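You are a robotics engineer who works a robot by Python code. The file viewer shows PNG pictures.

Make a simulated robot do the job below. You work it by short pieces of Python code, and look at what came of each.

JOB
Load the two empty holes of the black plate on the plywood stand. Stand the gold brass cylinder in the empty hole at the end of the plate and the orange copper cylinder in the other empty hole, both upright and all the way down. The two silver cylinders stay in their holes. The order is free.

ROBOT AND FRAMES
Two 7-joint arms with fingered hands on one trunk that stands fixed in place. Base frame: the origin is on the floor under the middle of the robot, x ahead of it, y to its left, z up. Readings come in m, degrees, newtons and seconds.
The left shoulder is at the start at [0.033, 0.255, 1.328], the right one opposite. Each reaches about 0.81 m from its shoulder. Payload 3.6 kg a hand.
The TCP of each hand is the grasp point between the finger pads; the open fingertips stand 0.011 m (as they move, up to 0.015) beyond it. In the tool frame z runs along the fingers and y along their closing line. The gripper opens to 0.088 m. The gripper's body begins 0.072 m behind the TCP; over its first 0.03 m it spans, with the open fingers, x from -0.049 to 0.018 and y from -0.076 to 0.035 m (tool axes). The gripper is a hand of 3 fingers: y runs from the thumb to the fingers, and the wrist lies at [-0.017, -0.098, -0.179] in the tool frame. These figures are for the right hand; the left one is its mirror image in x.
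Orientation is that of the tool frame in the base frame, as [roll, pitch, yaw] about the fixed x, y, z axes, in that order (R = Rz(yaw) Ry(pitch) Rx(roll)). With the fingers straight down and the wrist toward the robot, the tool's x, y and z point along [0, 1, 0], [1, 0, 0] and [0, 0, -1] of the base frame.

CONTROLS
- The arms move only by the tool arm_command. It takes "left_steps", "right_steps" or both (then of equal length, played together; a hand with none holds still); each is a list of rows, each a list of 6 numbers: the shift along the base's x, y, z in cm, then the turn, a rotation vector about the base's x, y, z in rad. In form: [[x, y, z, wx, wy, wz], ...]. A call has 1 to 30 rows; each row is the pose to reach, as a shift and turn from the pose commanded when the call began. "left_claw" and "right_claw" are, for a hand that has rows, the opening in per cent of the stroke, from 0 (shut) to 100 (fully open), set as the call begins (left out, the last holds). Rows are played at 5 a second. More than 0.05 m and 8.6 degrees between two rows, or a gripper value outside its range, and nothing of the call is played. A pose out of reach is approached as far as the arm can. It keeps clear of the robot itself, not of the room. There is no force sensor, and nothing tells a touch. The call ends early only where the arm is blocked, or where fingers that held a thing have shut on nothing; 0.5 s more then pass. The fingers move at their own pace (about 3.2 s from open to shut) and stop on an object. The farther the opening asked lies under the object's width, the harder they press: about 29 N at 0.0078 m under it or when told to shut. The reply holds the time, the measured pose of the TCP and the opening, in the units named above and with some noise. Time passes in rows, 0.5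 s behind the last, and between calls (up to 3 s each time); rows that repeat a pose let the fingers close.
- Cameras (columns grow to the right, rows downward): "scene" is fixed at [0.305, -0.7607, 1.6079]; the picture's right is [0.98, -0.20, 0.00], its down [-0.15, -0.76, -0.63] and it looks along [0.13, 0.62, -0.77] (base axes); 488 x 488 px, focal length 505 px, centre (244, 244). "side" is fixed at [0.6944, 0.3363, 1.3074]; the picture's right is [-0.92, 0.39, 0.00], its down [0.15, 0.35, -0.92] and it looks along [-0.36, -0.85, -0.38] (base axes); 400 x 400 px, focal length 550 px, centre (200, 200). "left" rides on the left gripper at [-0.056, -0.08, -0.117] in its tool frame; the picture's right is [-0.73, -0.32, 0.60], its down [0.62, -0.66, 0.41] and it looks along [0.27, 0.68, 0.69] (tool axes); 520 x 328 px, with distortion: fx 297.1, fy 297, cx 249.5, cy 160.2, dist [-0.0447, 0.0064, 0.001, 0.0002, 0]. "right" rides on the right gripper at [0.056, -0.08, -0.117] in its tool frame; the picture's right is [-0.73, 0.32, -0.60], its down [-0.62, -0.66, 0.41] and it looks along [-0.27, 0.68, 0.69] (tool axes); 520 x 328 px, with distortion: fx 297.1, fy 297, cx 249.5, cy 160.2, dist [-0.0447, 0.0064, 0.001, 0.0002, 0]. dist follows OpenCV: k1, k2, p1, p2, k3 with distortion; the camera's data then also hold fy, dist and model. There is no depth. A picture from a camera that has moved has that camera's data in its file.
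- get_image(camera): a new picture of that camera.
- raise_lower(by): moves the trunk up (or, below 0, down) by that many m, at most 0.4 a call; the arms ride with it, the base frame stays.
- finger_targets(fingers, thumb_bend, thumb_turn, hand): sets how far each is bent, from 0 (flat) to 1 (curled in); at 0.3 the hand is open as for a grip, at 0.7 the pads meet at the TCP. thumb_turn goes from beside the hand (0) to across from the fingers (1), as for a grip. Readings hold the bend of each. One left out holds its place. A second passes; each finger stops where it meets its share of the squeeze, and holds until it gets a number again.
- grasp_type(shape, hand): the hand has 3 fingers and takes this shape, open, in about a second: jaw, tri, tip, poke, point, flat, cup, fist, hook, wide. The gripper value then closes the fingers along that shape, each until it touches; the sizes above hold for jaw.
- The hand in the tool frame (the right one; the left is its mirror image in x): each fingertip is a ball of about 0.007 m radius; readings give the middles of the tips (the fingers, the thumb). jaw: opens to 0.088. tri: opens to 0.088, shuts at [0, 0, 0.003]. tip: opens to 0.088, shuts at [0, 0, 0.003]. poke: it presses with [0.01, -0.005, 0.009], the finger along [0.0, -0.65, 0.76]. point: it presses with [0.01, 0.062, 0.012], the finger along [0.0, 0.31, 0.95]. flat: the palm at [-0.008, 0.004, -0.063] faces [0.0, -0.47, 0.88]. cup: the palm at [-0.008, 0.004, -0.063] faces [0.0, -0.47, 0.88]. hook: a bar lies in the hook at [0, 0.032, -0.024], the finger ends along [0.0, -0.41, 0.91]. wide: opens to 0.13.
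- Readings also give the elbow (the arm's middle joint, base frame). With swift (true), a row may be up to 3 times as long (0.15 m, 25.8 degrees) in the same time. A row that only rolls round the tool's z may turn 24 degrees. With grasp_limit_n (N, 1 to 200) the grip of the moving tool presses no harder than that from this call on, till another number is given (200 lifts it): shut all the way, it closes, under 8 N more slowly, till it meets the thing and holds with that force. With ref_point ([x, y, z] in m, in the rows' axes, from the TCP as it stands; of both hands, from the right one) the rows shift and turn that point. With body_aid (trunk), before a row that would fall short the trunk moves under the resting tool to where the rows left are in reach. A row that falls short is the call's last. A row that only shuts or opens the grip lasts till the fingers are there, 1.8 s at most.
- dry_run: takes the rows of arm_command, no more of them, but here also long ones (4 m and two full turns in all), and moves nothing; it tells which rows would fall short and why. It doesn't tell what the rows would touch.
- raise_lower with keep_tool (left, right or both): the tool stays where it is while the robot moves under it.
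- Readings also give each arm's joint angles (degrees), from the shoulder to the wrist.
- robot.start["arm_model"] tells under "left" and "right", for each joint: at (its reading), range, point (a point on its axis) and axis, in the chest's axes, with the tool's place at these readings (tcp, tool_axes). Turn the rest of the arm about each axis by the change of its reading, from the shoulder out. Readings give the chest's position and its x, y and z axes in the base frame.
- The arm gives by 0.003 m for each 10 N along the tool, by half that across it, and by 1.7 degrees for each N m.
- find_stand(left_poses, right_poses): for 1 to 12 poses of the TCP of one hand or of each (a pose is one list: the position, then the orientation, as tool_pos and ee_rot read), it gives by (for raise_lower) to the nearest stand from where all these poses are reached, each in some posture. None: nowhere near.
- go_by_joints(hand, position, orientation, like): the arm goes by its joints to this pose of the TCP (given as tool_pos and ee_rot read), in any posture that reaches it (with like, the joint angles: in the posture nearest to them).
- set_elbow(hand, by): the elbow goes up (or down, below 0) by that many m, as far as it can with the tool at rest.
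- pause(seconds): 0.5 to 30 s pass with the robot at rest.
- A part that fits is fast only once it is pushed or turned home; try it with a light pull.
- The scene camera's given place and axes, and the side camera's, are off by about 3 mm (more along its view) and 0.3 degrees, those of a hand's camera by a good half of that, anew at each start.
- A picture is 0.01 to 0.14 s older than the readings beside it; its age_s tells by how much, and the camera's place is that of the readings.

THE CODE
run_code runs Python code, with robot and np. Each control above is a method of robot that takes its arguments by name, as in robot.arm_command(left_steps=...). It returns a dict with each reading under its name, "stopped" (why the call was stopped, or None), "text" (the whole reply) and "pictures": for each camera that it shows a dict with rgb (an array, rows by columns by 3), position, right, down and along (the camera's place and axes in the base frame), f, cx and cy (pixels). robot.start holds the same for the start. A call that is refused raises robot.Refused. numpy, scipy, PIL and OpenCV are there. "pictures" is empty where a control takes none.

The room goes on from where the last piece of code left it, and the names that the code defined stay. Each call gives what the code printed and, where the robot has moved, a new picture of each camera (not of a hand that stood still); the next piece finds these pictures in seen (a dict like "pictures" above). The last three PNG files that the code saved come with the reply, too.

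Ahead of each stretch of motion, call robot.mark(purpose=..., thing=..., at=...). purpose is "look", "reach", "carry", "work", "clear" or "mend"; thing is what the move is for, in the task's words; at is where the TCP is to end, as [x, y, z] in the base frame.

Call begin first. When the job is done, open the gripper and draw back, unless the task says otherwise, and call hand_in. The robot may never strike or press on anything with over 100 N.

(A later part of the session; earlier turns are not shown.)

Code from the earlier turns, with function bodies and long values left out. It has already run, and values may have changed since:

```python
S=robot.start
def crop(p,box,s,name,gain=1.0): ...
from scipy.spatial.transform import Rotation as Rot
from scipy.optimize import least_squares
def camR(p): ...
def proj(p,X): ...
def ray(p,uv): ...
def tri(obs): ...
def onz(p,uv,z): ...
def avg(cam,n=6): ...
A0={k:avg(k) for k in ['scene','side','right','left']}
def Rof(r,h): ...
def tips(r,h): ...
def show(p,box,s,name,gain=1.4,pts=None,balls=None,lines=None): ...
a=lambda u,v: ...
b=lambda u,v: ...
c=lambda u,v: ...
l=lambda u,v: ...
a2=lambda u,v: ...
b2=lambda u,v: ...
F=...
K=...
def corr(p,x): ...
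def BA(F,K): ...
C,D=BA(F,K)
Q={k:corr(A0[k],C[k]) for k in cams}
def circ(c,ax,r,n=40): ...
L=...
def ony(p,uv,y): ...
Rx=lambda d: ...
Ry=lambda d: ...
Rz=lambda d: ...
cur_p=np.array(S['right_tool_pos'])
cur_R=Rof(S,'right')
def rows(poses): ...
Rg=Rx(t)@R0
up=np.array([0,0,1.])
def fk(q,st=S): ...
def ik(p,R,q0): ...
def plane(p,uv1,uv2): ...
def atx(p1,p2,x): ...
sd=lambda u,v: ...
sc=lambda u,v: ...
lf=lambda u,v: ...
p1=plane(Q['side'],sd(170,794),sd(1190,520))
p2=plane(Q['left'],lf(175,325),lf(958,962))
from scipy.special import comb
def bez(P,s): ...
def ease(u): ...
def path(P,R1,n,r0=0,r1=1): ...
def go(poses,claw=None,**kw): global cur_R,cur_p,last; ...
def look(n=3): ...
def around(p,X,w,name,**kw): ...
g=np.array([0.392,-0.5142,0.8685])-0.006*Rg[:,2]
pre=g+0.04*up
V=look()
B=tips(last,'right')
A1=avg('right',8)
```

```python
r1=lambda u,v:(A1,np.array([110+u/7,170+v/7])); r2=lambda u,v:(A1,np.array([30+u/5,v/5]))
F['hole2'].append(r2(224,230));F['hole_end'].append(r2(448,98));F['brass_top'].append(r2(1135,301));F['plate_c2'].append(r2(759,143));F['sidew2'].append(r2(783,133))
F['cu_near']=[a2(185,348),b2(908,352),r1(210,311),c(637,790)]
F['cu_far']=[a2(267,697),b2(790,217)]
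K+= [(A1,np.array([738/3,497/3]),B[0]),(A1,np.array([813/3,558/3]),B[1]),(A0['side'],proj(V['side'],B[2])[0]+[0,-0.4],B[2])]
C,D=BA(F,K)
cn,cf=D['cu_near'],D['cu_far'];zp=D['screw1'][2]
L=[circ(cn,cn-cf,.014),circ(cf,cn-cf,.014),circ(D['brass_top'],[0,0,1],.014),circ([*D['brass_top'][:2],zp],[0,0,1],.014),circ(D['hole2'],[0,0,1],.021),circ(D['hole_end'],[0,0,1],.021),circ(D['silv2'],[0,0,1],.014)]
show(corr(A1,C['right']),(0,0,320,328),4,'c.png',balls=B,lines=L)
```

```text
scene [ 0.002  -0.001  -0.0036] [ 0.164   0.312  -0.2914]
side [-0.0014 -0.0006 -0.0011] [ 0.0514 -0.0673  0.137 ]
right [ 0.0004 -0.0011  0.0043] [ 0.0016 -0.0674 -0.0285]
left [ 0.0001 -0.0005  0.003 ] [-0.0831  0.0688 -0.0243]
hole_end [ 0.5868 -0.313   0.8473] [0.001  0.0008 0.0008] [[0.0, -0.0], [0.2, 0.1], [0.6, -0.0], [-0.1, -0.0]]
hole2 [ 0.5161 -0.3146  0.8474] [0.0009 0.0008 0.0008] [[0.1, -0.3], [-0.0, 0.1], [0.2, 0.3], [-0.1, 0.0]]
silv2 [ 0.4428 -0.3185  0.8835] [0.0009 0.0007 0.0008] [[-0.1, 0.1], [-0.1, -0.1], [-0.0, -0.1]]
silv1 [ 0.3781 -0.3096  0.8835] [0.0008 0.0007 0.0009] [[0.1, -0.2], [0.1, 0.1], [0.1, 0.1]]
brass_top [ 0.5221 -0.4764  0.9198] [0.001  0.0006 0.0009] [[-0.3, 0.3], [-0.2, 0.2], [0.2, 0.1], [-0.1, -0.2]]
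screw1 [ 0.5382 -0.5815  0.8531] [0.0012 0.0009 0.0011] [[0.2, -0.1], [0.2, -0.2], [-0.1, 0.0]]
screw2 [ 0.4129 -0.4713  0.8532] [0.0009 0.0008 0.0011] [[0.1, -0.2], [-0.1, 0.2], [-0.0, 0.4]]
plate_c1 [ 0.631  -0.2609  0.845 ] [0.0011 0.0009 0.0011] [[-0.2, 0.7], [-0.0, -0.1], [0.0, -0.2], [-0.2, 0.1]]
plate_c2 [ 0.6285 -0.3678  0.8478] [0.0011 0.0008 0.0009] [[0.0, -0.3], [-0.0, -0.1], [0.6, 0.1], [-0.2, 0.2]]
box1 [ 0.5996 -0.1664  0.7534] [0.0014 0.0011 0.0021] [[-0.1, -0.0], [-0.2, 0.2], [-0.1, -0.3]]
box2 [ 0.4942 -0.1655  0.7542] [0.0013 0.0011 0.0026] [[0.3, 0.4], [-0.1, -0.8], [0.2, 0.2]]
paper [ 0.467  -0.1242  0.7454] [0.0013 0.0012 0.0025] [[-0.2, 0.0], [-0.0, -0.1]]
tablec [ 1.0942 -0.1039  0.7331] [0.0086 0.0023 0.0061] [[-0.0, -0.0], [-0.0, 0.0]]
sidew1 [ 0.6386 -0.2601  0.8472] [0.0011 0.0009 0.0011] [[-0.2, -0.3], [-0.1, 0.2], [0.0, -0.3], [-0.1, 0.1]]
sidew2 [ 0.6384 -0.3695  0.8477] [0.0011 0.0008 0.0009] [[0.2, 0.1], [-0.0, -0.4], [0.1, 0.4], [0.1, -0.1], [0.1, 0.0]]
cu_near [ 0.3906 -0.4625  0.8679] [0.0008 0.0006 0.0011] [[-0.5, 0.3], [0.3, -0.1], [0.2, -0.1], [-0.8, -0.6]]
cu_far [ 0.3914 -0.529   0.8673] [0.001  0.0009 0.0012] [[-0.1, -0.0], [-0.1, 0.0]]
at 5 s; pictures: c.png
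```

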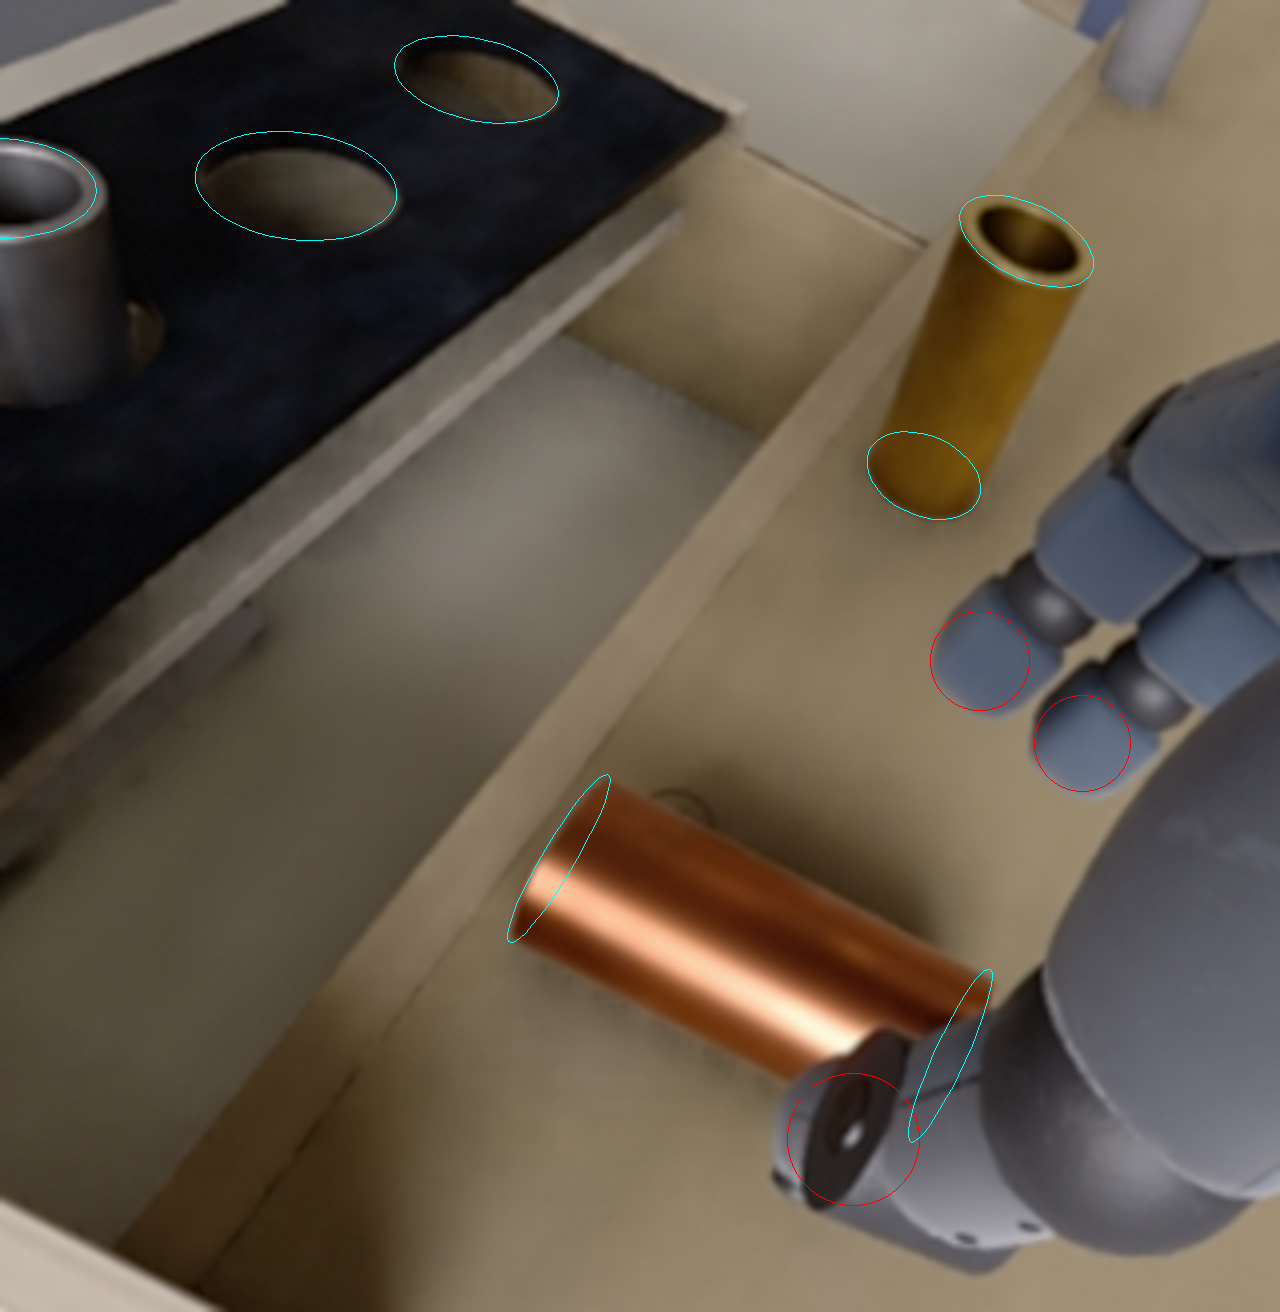

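```python
off=np.array([0.0007,-0.0007,-0.0003])
g=np.array([0.391,-0.515,0.8668])-0.003*Rg[:,2]+off
robot.mark(purpose='reach',thing='orange copper cylinder',at=g.round(4).tolist())
go(path([g],Rg,4))
if last['stopped'] is None:
    go([(g,Rg)],claw=20)
V=look(); B=tips(last,'right'); print(B)
around(V['side'],g,45,'b.png',balls=B,lines=L)
show(V['right'],(80,100,330,328),4,'c.png',balls=B,lines=L)
```

```text
stopped None
time_s: 5.8
right_tool_pos: [0.389, -0.5141, 0.8708]
right_ee_rot: [179.9, -18.1, 90.2]
right_width: 0.0512
right_shape: jaw
right_bend: [0.47, 0.46, 1.0]
right_fingertips: [[0.0099, 0.0331, 0.0032], [-0.0101, 0.0334, 0.003], [-0.0005, -0.0334, 0.0024]]
right_joint angles: [3.7, 70.9, -34.9, 76.1, 121.9, -23.1, -35.0]
right_elbow: [0.0565, -0.5453, 1.2125]
right joints allow a turn about the tool's z of: [0.0, -50.0]
trunk travel left (down, up): [-0.47, 0.288]
chest position: [0.0157, -0.0018, 1.327]
chest axes: [[0.9994, 0.0001, -0.0354], [0.0, 1.0, 0.0018], [0.0354, -0.0018, 0.9994]]
err mm [-2.7     2.5271  1.4468] [ 0.1002 -0.0949  0.169 ]
stopped None
time_s: 7.1
right_tool_pos: [0.3887, -0.5139, 0.8707]
right_ee_rot: [179.9, -18.1, 90.2]
right_width: 0.0201
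right_shape: jaw
right_bend: [0.62, 0.6, 1.0]
right_fingertips: [[0.0101, 0.0164, 0.003], [-0.0105, 0.0168, 0.0021], [-0.0001, -0.0201, 0.0017]]
right_joint angles: [3.6, 70.9, -34.9, 76.2, 121.8, -23.1, -34.9]
right_elbow: [0.0565, -0.5453, 1.2125]
right joints allow a turn about the tool's z of: [0.0, -50.0]
trunk travel left (down, up): [-0.47, 0.288]
chest position: [0.0157, -0.0018, 1.327]
chest axes: [[0.9994, 0.0001, -0.0354], [0.0, 1.0, 0.0018], [0.0354, -0.0018, 0.9994]]
err mm [-3.      2.7271  1.3468] [ 0.1002 -0.0949  0.169 ]
[[ 0.4051 -0.5033  0.871 ]
 [ 0.4055 -0.5232  0.8655]
 [ 0.3686 -0.5135  0.869 ]]
at 7 s; pictures: scene, right, side, b.png, c.png
```

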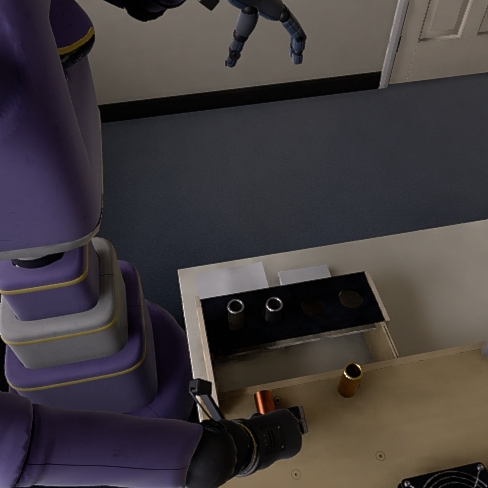

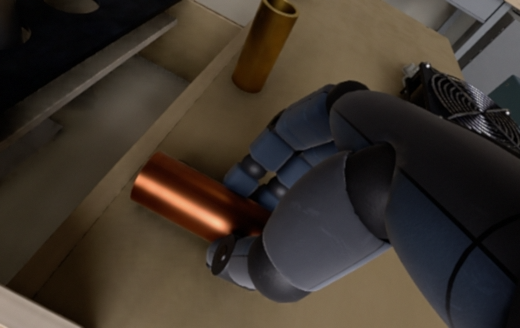

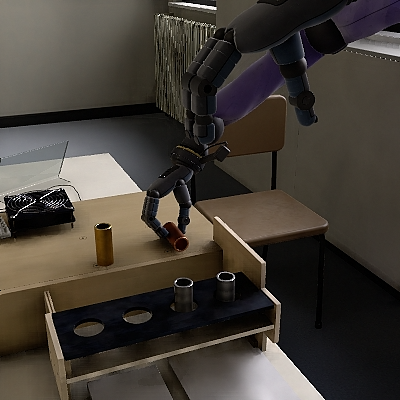

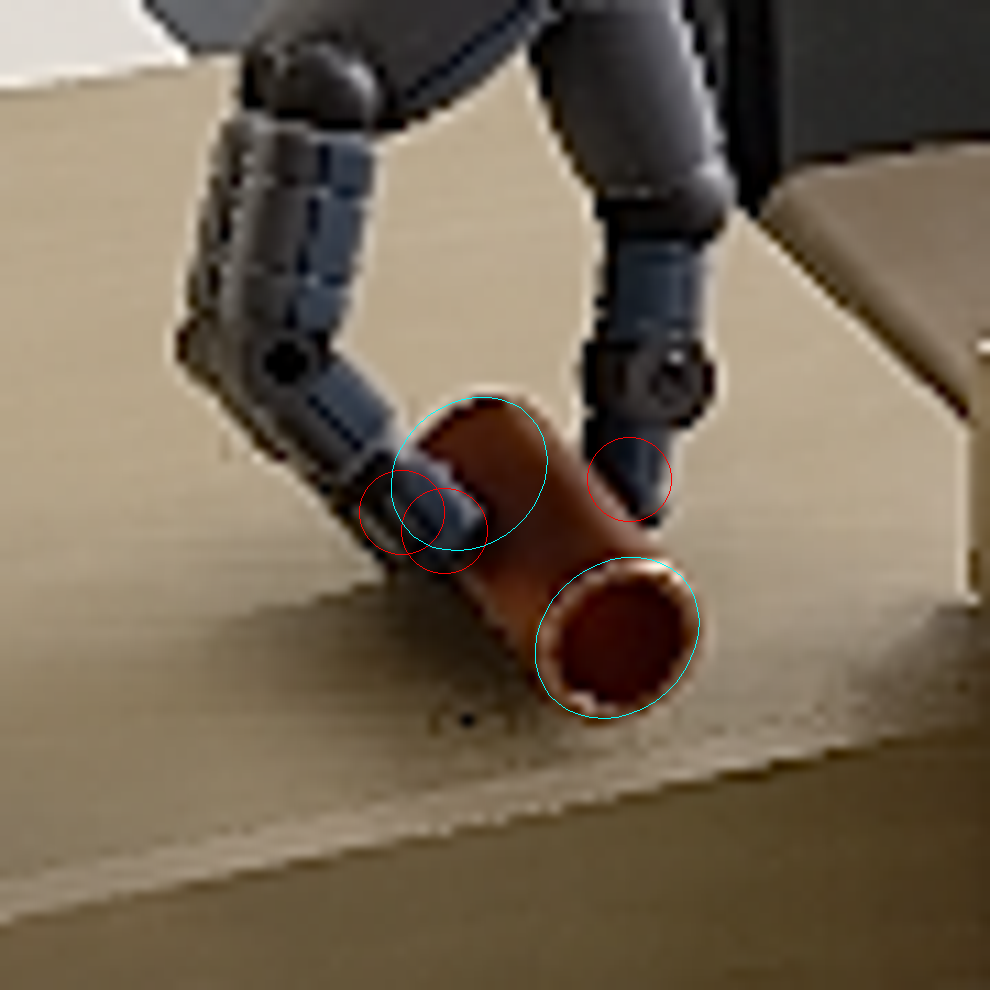

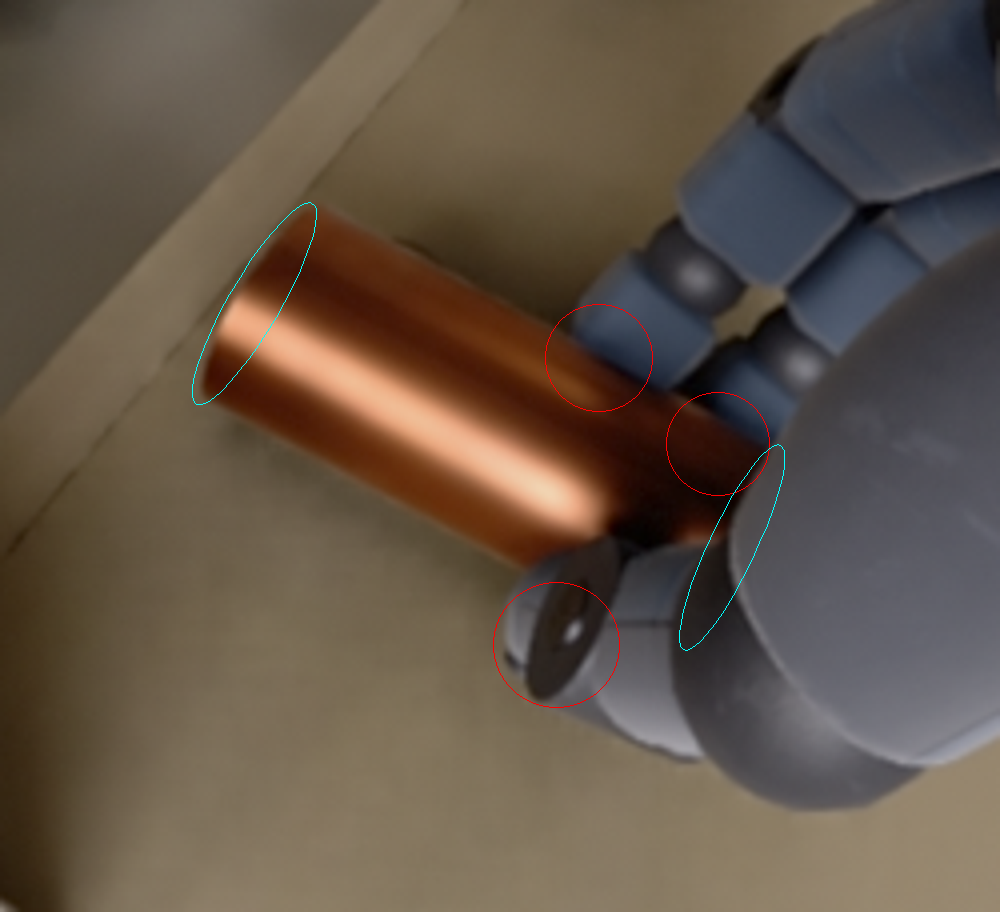

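```python
V=look(6)
show(V['right'],(110,120,310,300),6,'a.png',1.8)
around(V['side'],g,30,'b.png',gain=2.0)
around(V['scene'],g,45,'c.png',gain=1.8,lines=L[:2])
print(V['right']['position'])
```

```text
[ 0.3128 -0.4989  0.9976]
at 7 s; pictures: a.png, b.png, c.png
```

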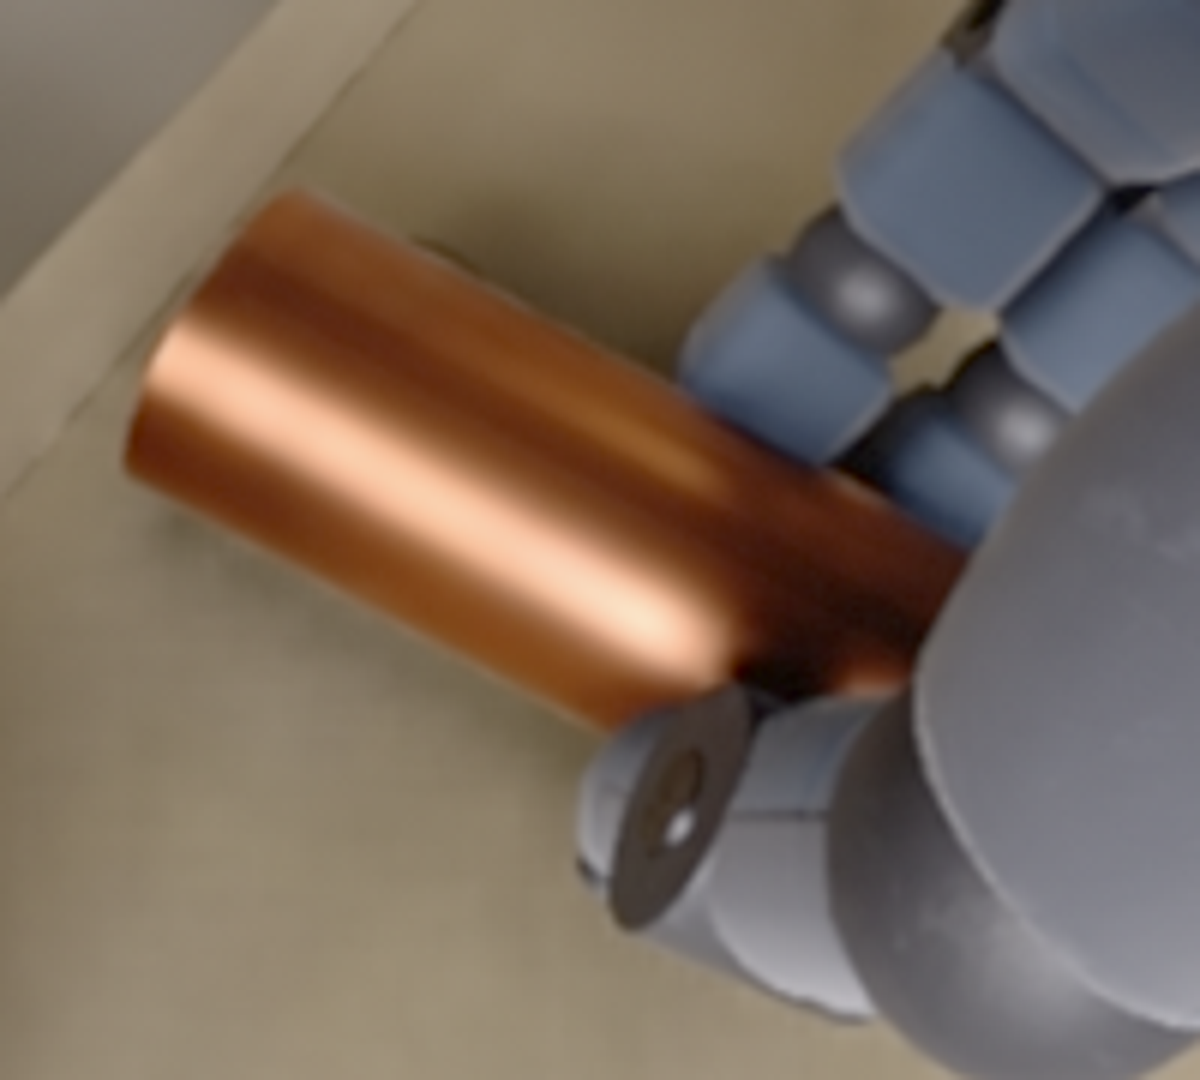

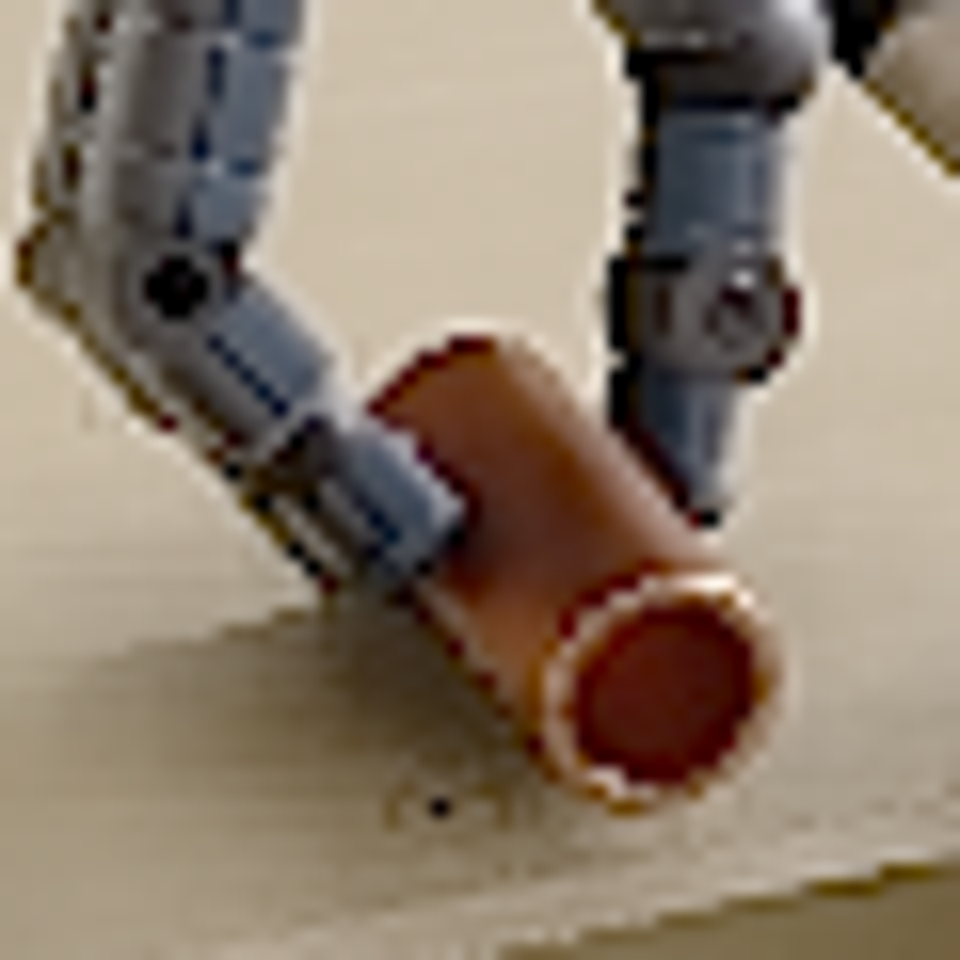

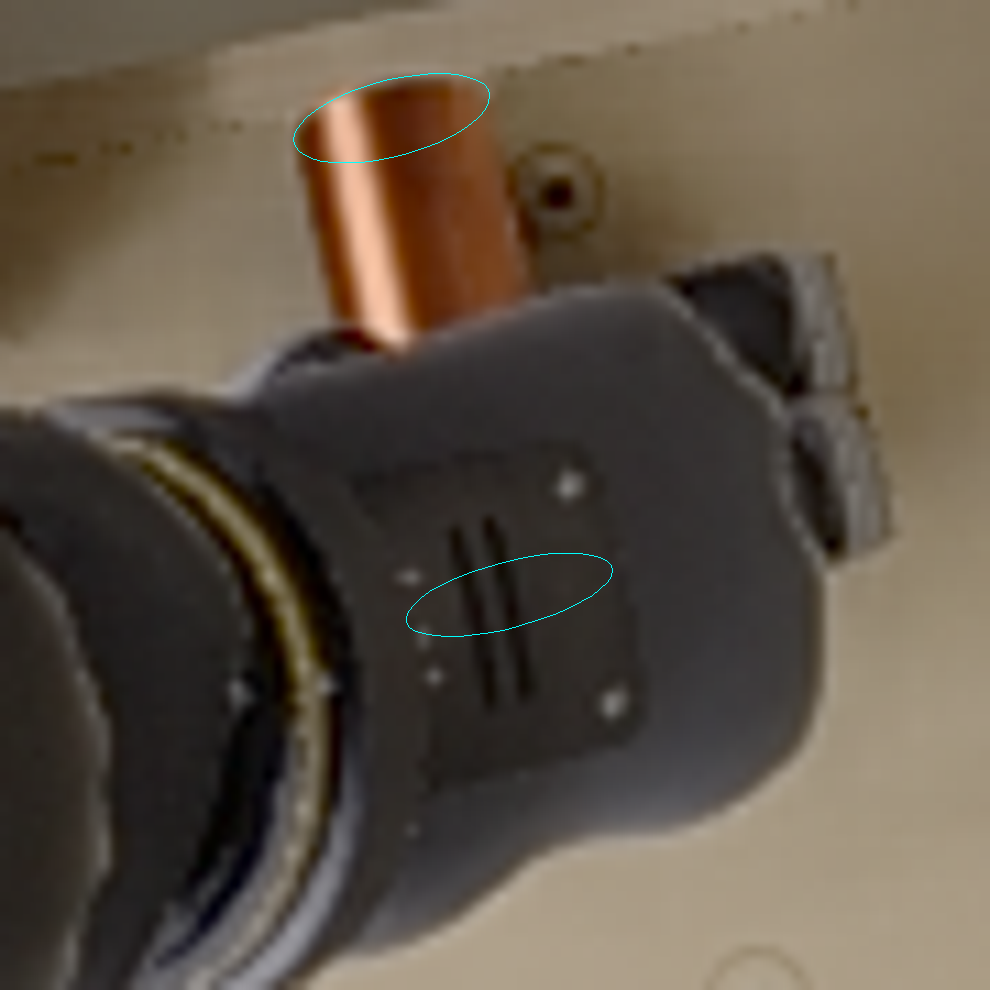

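```python
Vg=V; st_g=last
def totool(r,X): return (np.array(X)-r['right_tool_pos'])@Rof(r,'right')
def tobase(r,X): return np.array(X)@Rof(r,'right').T+r['right_tool_pos']
cn_t,cf_t=totool(last,cn),totool(last,cf); print(cn_t,cf_t)
robot.mark(purpose='carry',thing='orange copper cylinder',at=[0.514,-0.311,0.869])
go(path([g+[0.0,0.0,0.03]],Rg,5),claw=15)
V=look(); B=tips(last,'right')
def cyl(a_,b_,r=.0136): return [circ(a_,a_-b_,r),circ(b_,a_-b_,r)]
Lh=cyl(tobase(last,cn_t),tobase(last,cf_t))
around(V['side'],cur_p,45,'b.png',lines=Lh)
show(V['right'],(110,120,310,300),6,'c.png',1.8,lines=Lh)
```

```text
[0.048  0.0021 0.0186] [-0.0154  0.0027 -0.0015]
stopped None
time_s: 8.6
right_tool_pos: [0.3905, -0.515, 0.8995]
right_ee_rot: [179.8, -17.9, 90.3]
right_width: 0.0183
right_shape: jaw
right_bend: [0.61, 0.6, 1.0]
right_fingertips: [[0.0101, 0.0164, 0.003], [-0.0105, 0.0168, 0.0021], [0.0012, -0.02, 0.0029]]
right_joint angles: [2.4, 76.4, -35.0, 81.9, 121.9, -21.5, -30.2]
right_elbow: [0.0564, -0.5537, 1.236]
right joints allow a turn about the tool's z of: [0.0, -70.0]
trunk travel left (down, up): [-0.47, 0.288]
chest position: [0.0158, -0.0019, 1.327]
chest axes: [[0.9994, 0.0001, -0.0355], [0.0, 1.0, 0.0019], [0.0355, -0.0019, 0.9994]]
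err mm [-1.2     1.6271  0.1468] [-0.0995 -0.1905  0.2384]
at 9 s; pictures: scene, right, side, b.png, c.png
```

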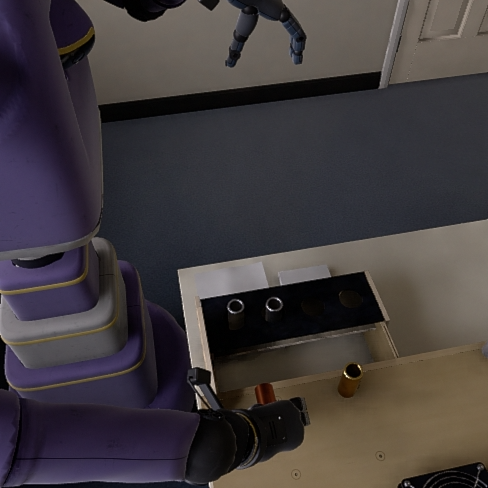

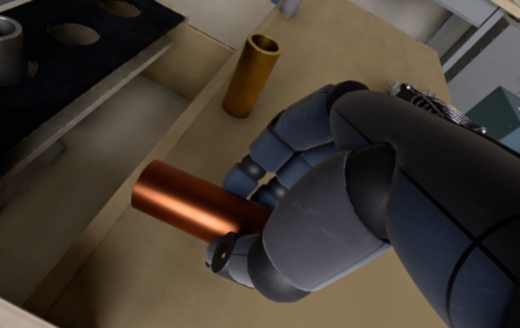

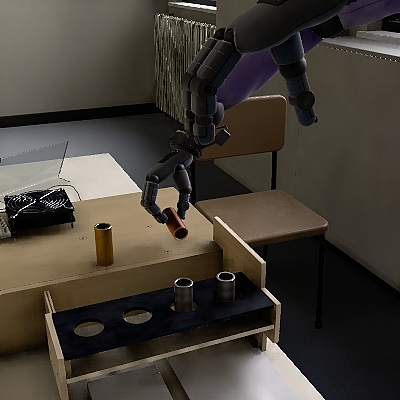

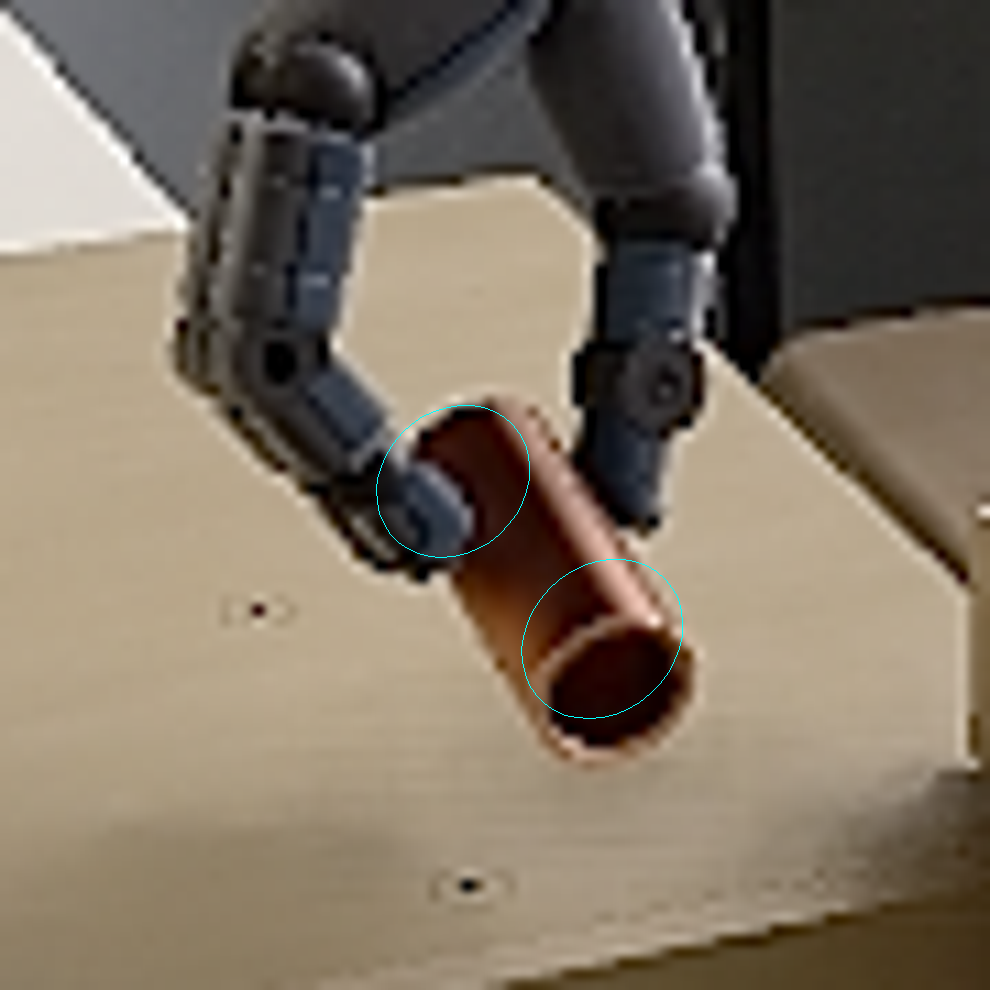

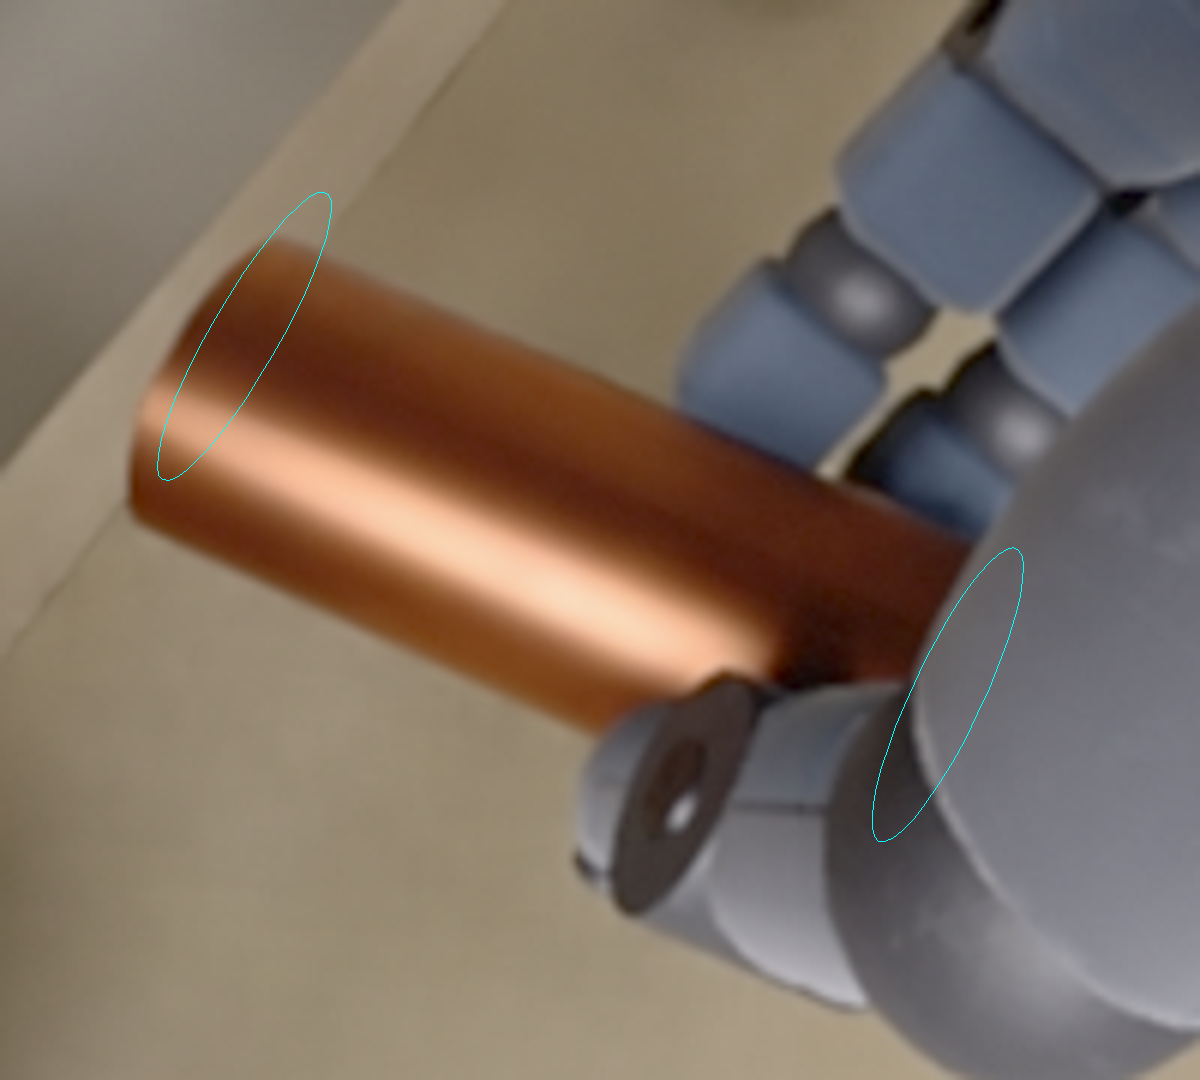

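```python
LEN=0.0666;RAD=0.0137
def fitcyl(bot,top,obs,verbose=True):
    # obs: (cam,kind,uv) kind: s side, b bottom rim, t top rim, bc/tc centres
    ax0=(top-bot)/np.linalg.norm(top-bot)
    def un(v):
        ax=ax0+v[3:];ax/=np.linalg.norm(ax);return v[:3],v[:3]+ax*LEN,ax
    def res(v):
        b_,t_,ax=un(v);r=[v[3:]@ax0]
        for p,k,uv in obs:
            if k=='s':
                d=ray(p,uv);n=np.cross(d,ax);n/=np.linalg.norm(n)
                r.append((abs((b_-p['position'])@n)-RAD)*p['f']/np.linalg.norm(b_-p['position']))
            elif k in('b','t'):
                q=proj(p,circ(b_ if k=='b' else t_,ax,RAD-0.0003,200));e=q[1:]-q[:-1];w=uv-q[:-1]
                s=np.clip((w*e).sum(1)/(e*e).sum(1),0,1);dd=np.linalg.norm(w-s[:,None]*e,axis=1);i=dd.argmin()
                r.append(dd[i]*np.sign(e[i,0]*w[i,1]-e[i,1]*w[i,0]))
            else: r+=list(proj(p,b_ if k=='bc' else t_)[0]-uv)
        return np.array(r)
    s=least_squares(res,np.r_[bot,0,0,0],x_scale=[.001]*3+[.02]*3)
    if verbose: print('res',s.fun.round(1))
    return un(s.x)
def px(p,X,w):
    u,v=proj(p,X)[0].round().astype(int);s=max(2,500//w); return lambda k,x,y:(p,k,np.array([u-w+x/s,v-w+y/s]))
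def pb(p,box,s): return lambda k,x,y:(p,k,np.array([box[0]+x/s,box[1]+y/s]))
s_=px(V['side'],cur_p,45);h_=pb(V['right'],(110,120),6)
obs=[s_('bc',614,690),s_('t',490,396),s_('t',440,412),h_('s',320,250),h_('s',660,400),h_('s',170,537),h_('s',570,725),h_('b',150,385),h_('b',205,295),h_('b',130,470)]
b_,t_,ax=fitcyl(tobase(last,cn_t),tobase(last,cf_t),obs);print(b_,t_,ax)
bt,tt=totool(last,b_),totool(last,t_);print(bt,tt,np.degrees(np.arctan2((bt-tt)[2],(bt-tt)[0])))
V=look();Lh=cyl(b_,t_)
around(V['scene'],cur_p,45,'a.png',lines=Lh)
around(V['side'],cur_p,45,'b.png',lines=Lh)
show(V['right'],(110,120,310,300),6,'c.png',1.8,lines=Lh)
```

```text
res [ 0.  -0.5 -0.2  0.1 -0.   0.1  0.1  0.   0.2  0.2 -0.1 -0.2]
[ 0.392  -0.4623  0.8887] [ 0.3896 -0.528   0.8996] [-0.0346 -0.986   0.1633]
[0.0468 0.0016 0.0265] [-0.0123 -0.0009 -0.0041] 27.314305608178802
at 9 s; pictures: a.png, b.png, c.png
```

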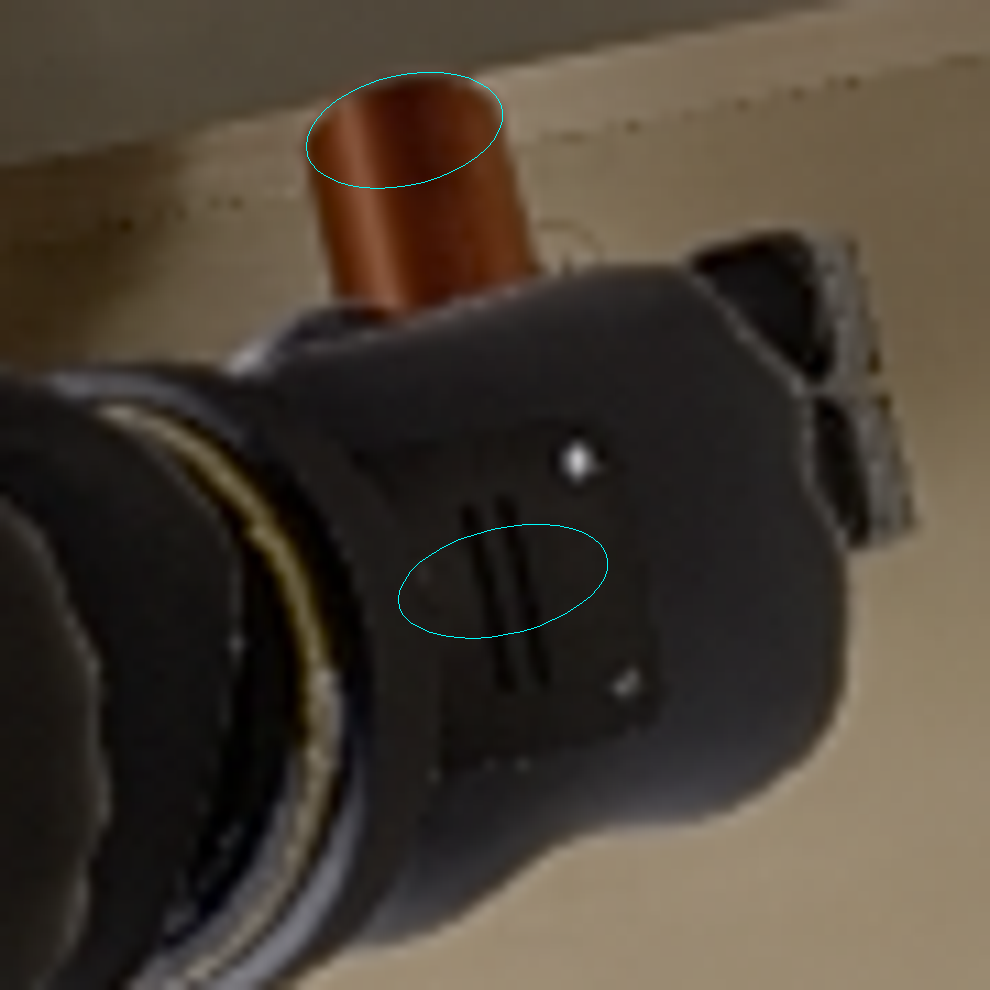

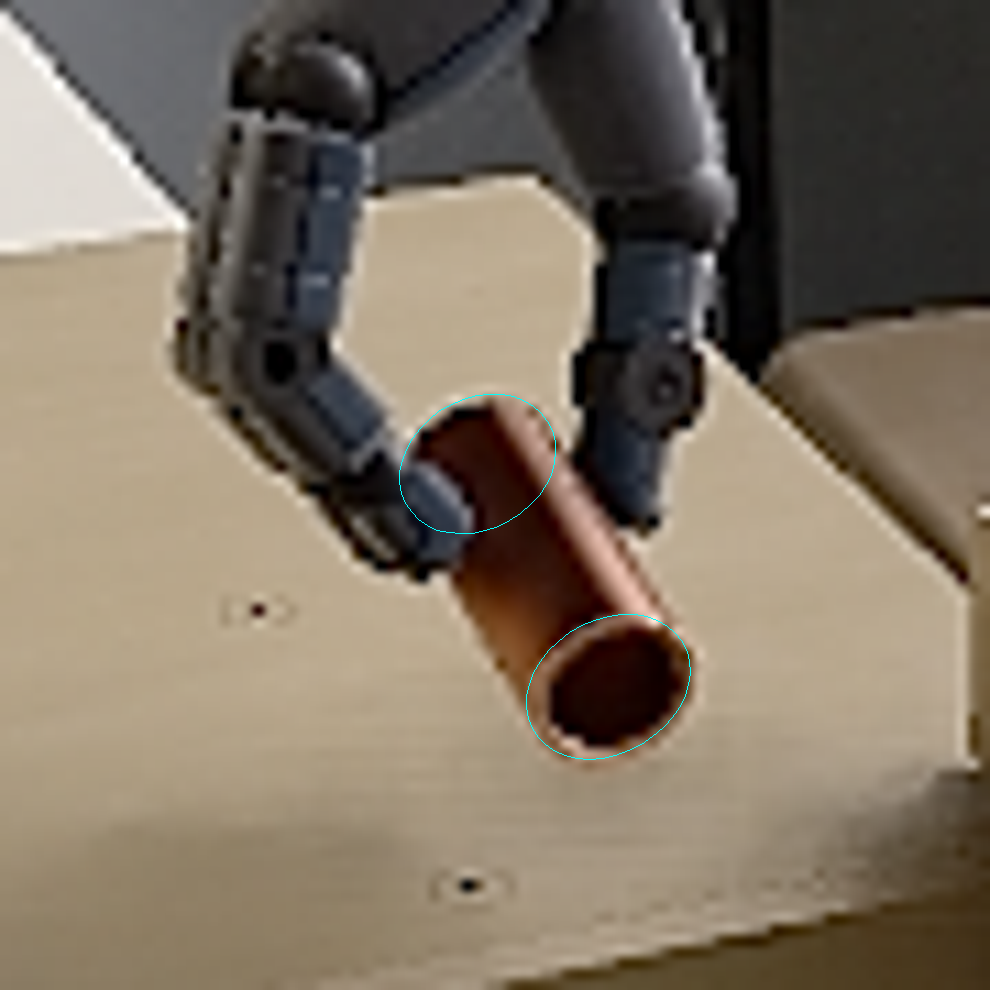

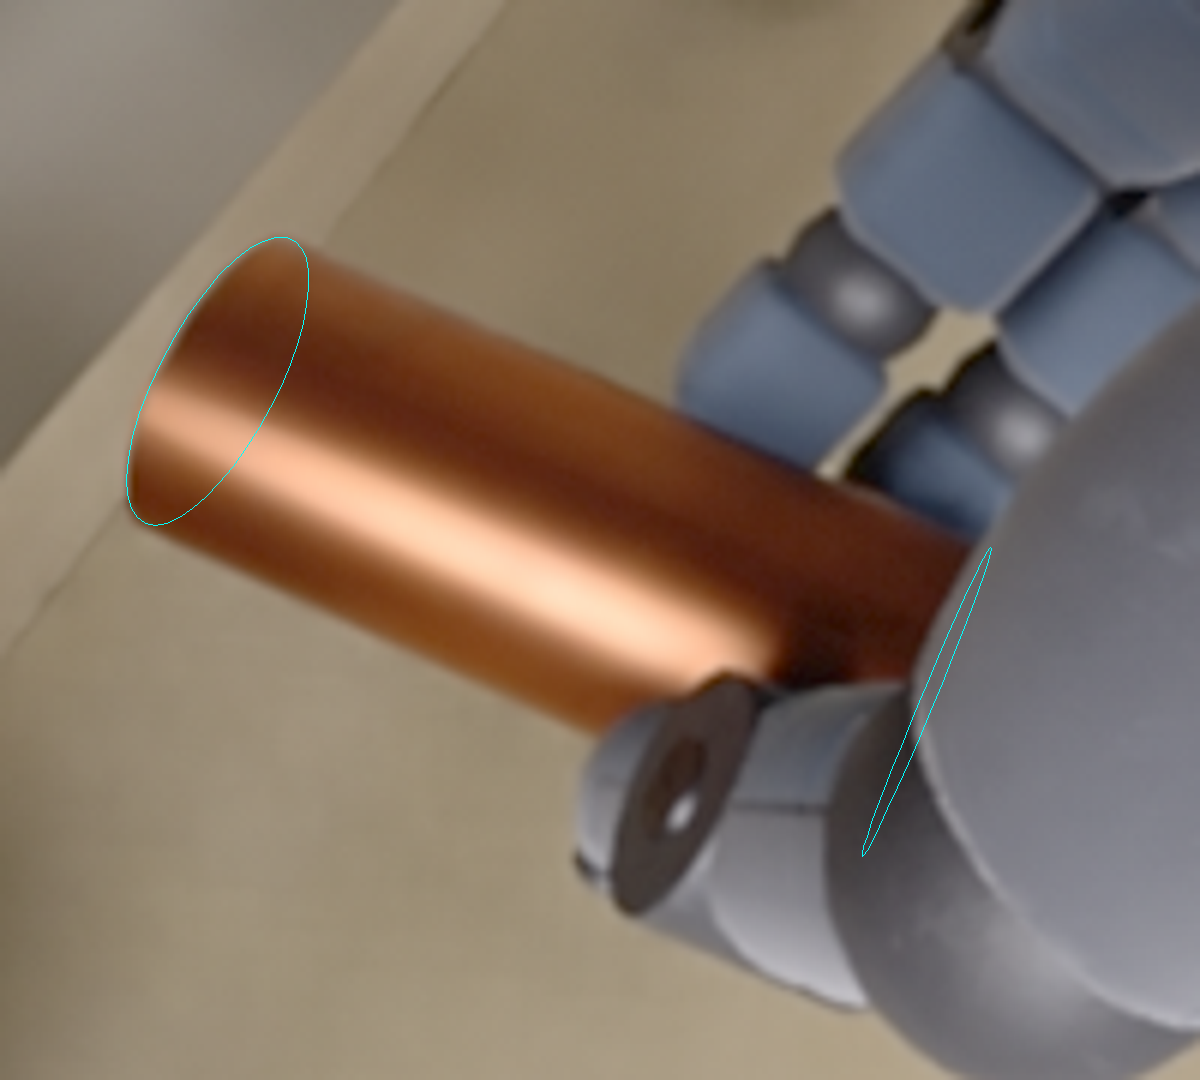

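```python
def align(a_,b_):
    a_=a_/np.linalg.norm(a_);c_=np.cross(a_,b_);return Rot.from_rotvec(c_/np.linalg.norm(c_)*np.arctan2(np.linalg.norm(c_),a_@b_)).as_matrix()
Rp=align(cur_R@(tt-bt),up)@cur_R;print(Rp)
H2=D['hole2'].copy();HE=D['hole_end'].copy()
above=H2+0.018*up-Rp@bt
hand={'cam':([.06,-.085,-.122],.028),'pip1':([.01,.047,-.02],.012),'pip2':([-.01,.047,-.02],.012),'thumb':([0,-.025,-.015],.012),'thb':([.008,-.03,-.055],.016),'palm':([-.015,0,-.085],.035),'wrist':([-.017,-.098,-.179],.055),'cuff':([-.017,-.06,-.135],.05),'tip':([.01,.02,.002],.009)}
obst={'brass':(D['brass_top'],.014),'s1':(D['silv1'],.015),'s2':(D['silv2'],.015)}
def dcyl(X,T,r): return np.hypot(max(np.linalg.norm((X-T)[:2])-r,0),max(X[2]-T[2],0))
def dbox(X,a_,b_): return np.linalg.norm(np.maximum(np.maximum(np.array(a_)-X,X-np.array(b_)),0))
boxes={'wall':([.31,-.485,.7],[.324,-.3,.898]),'plate':([.31,-.375,.7],[.64,-.258,.8475]),'plat':([.29,-.9,.7],[1,-.45,.8535])}
def clear(poses,hand,obst):
    out={}
    for p,R in poses:
        for k,(x,r) in hand.items():
            X=p+R@np.array(x)
            for n,(T,rr) in obst.items(): out[k,n]=min(out.get((k,n),9),dcyl(X,T,rr)-r)
            for n,bx in boxes.items(): out[k,n]=min(out.get((k,n),9),dbox(X,*bx)-r)
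    print([(k,round(float(v),3)) for k,v in sorted(out.items(),key=lambda kv:kv[1])[:9]])
pth=path([cur_p+[0.01,0.04,0.07],above+[-0.01,-0.03,0.06],above],Rp,20)
clear(pth,dict(hand,cb=(bt,.014)),obst)
print(robot.dry_run(right_steps=rows(pth+[(above-0.05*up,Rp)]))['text'])
q=np.array(last['right_joint angles'])
for p,R in pth[::2]:
    q,e=ik(p,R,q);print(p,q.round(0),round(e,2))
```

```text
[[-0.019   0.9987 -0.0463]
 [ 0.4597 -0.0324 -0.8875]
 [-0.8879 -0.0381 -0.4585]]
[(('cb', 'plate'), 0.004), (('cb', 'plat'), 0.022), (('cb', 's2'), 0.028), (('tip', 'plat'), 0.039), (('thumb', 's2'), 0.046), (('thumb', 'wall'), 0.046), (('pip2', 'brass'), 0.049), (('thumb', 'plat'), 0.05), (('pip1', 'brass'), 0.051)]
every row is in reach
right fingertips at the last pose, as now bent (base frame): [[0.531, -0.309, 0.859], [0.531, -0.318, 0.877], [0.494, -0.311, 0.869]]
[ 0.3919 -0.5157  0.9009] [  5.  76. -36.  81. 120. -23. -29.] 0.0
[ 0.3945 -0.5083  0.9114] [  8.  79. -41.  87. 103. -18. -11.] 0.02
[ 0.4026 -0.4917  0.9277] [  4.  79. -34.  96.  64. -24.  24.] 0.04
[ 0.4185 -0.4648  0.944 ] [  7.  74. -30. 105.  40. -42.  38.] 0.01
[ 0.4413 -0.4298  0.9552] [ 16.  64. -34. 109.  25. -62.  38.] 0.01
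[ 0.4669 -0.392   0.9585] [ 26.  51. -42. 108.  10. -79.  35.] 0.01
[ 0.4898 -0.3582  0.9534] [ 33.  40. -51. 101.  -2. -88.  31.] 0.0
[ 0.5056 -0.3335  0.9422] [ 37.  32. -58.  91. -12. -92.  30.] 0.0
[ 0.5137 -0.3191  0.9293] [ 39.  26. -63.  82. -18. -94.  30.] 0.0
[ 0.5163 -0.3132  0.9204] [ 39.  23. -65.  77. -21. -94.  30.] 0.0
at 9 s; pictures: scene, side
```

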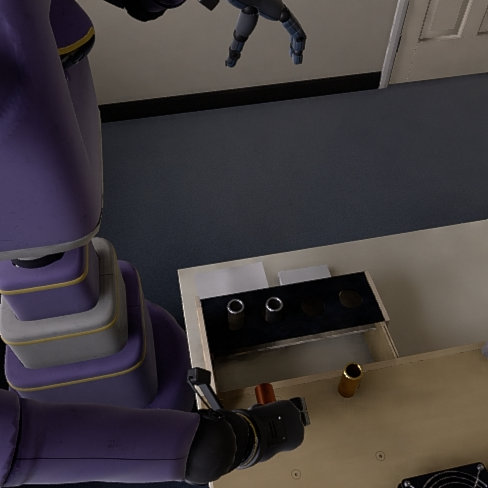

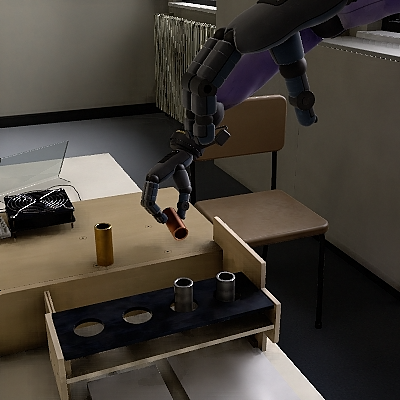

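```python
robot.mark(purpose='carry',thing='orange copper cylinder',at=(above-0.049*up).round(4).tolist())
go(pth)
V=look();Lh=cyl(tobase(last,bt),tobase(last,tt))+L[4:6]
print(tobase(last,bt),tobase(last,tt))
ctr=cur_p-0.03*up
around(V['scene'],ctr,45,'a.png',lines=Lh)
around(V['side'],ctr,60,'b.png',lines=Lh)
show(V['right'],(10,100,310,300),4,'c.png',1.8,lines=Lh)
```

```text
stopped None
time_s: 13.0
right_tool_pos: [0.5149, -0.3112, 0.9189]
right_ee_rot: [-174.8, 62.6, 92.7]
right_width: 0.0188
right_shape: jaw
right_bend: [0.61, 0.6, 1.0]
right_fingertips: [[0.0101, 0.0164, 0.003], [-0.0105, 0.0168, 0.0021], [-0.0001, -0.0193, 0.0022]]
right_joint angles: [42.5, 24.1, -71.4, 77.8, -17.0, -96.9, 33.0]
right_elbow: [0.2341, -0.3571, 1.1072]
right joints allow a turn about the tool's z of: [60.0, -110.0]
trunk travel left (down, up): [-0.47, 0.288]
chest position: [0.0172, -0.0015, 1.3271]
chest axes: [[0.9993, 0.0, -0.0361], [0.0, 1.0, 0.0008], [0.0361, -0.0008, 0.9993]]
err mm [-1.6515  1.3319 -0.2217] [-0.0039  0.206  -0.0633]
[ 0.5142 -0.3133  0.8652] [ 0.5145 -0.3132  0.9318]
at 13 s; pictures: scene, right, side, a.png, b.png, c.png
```

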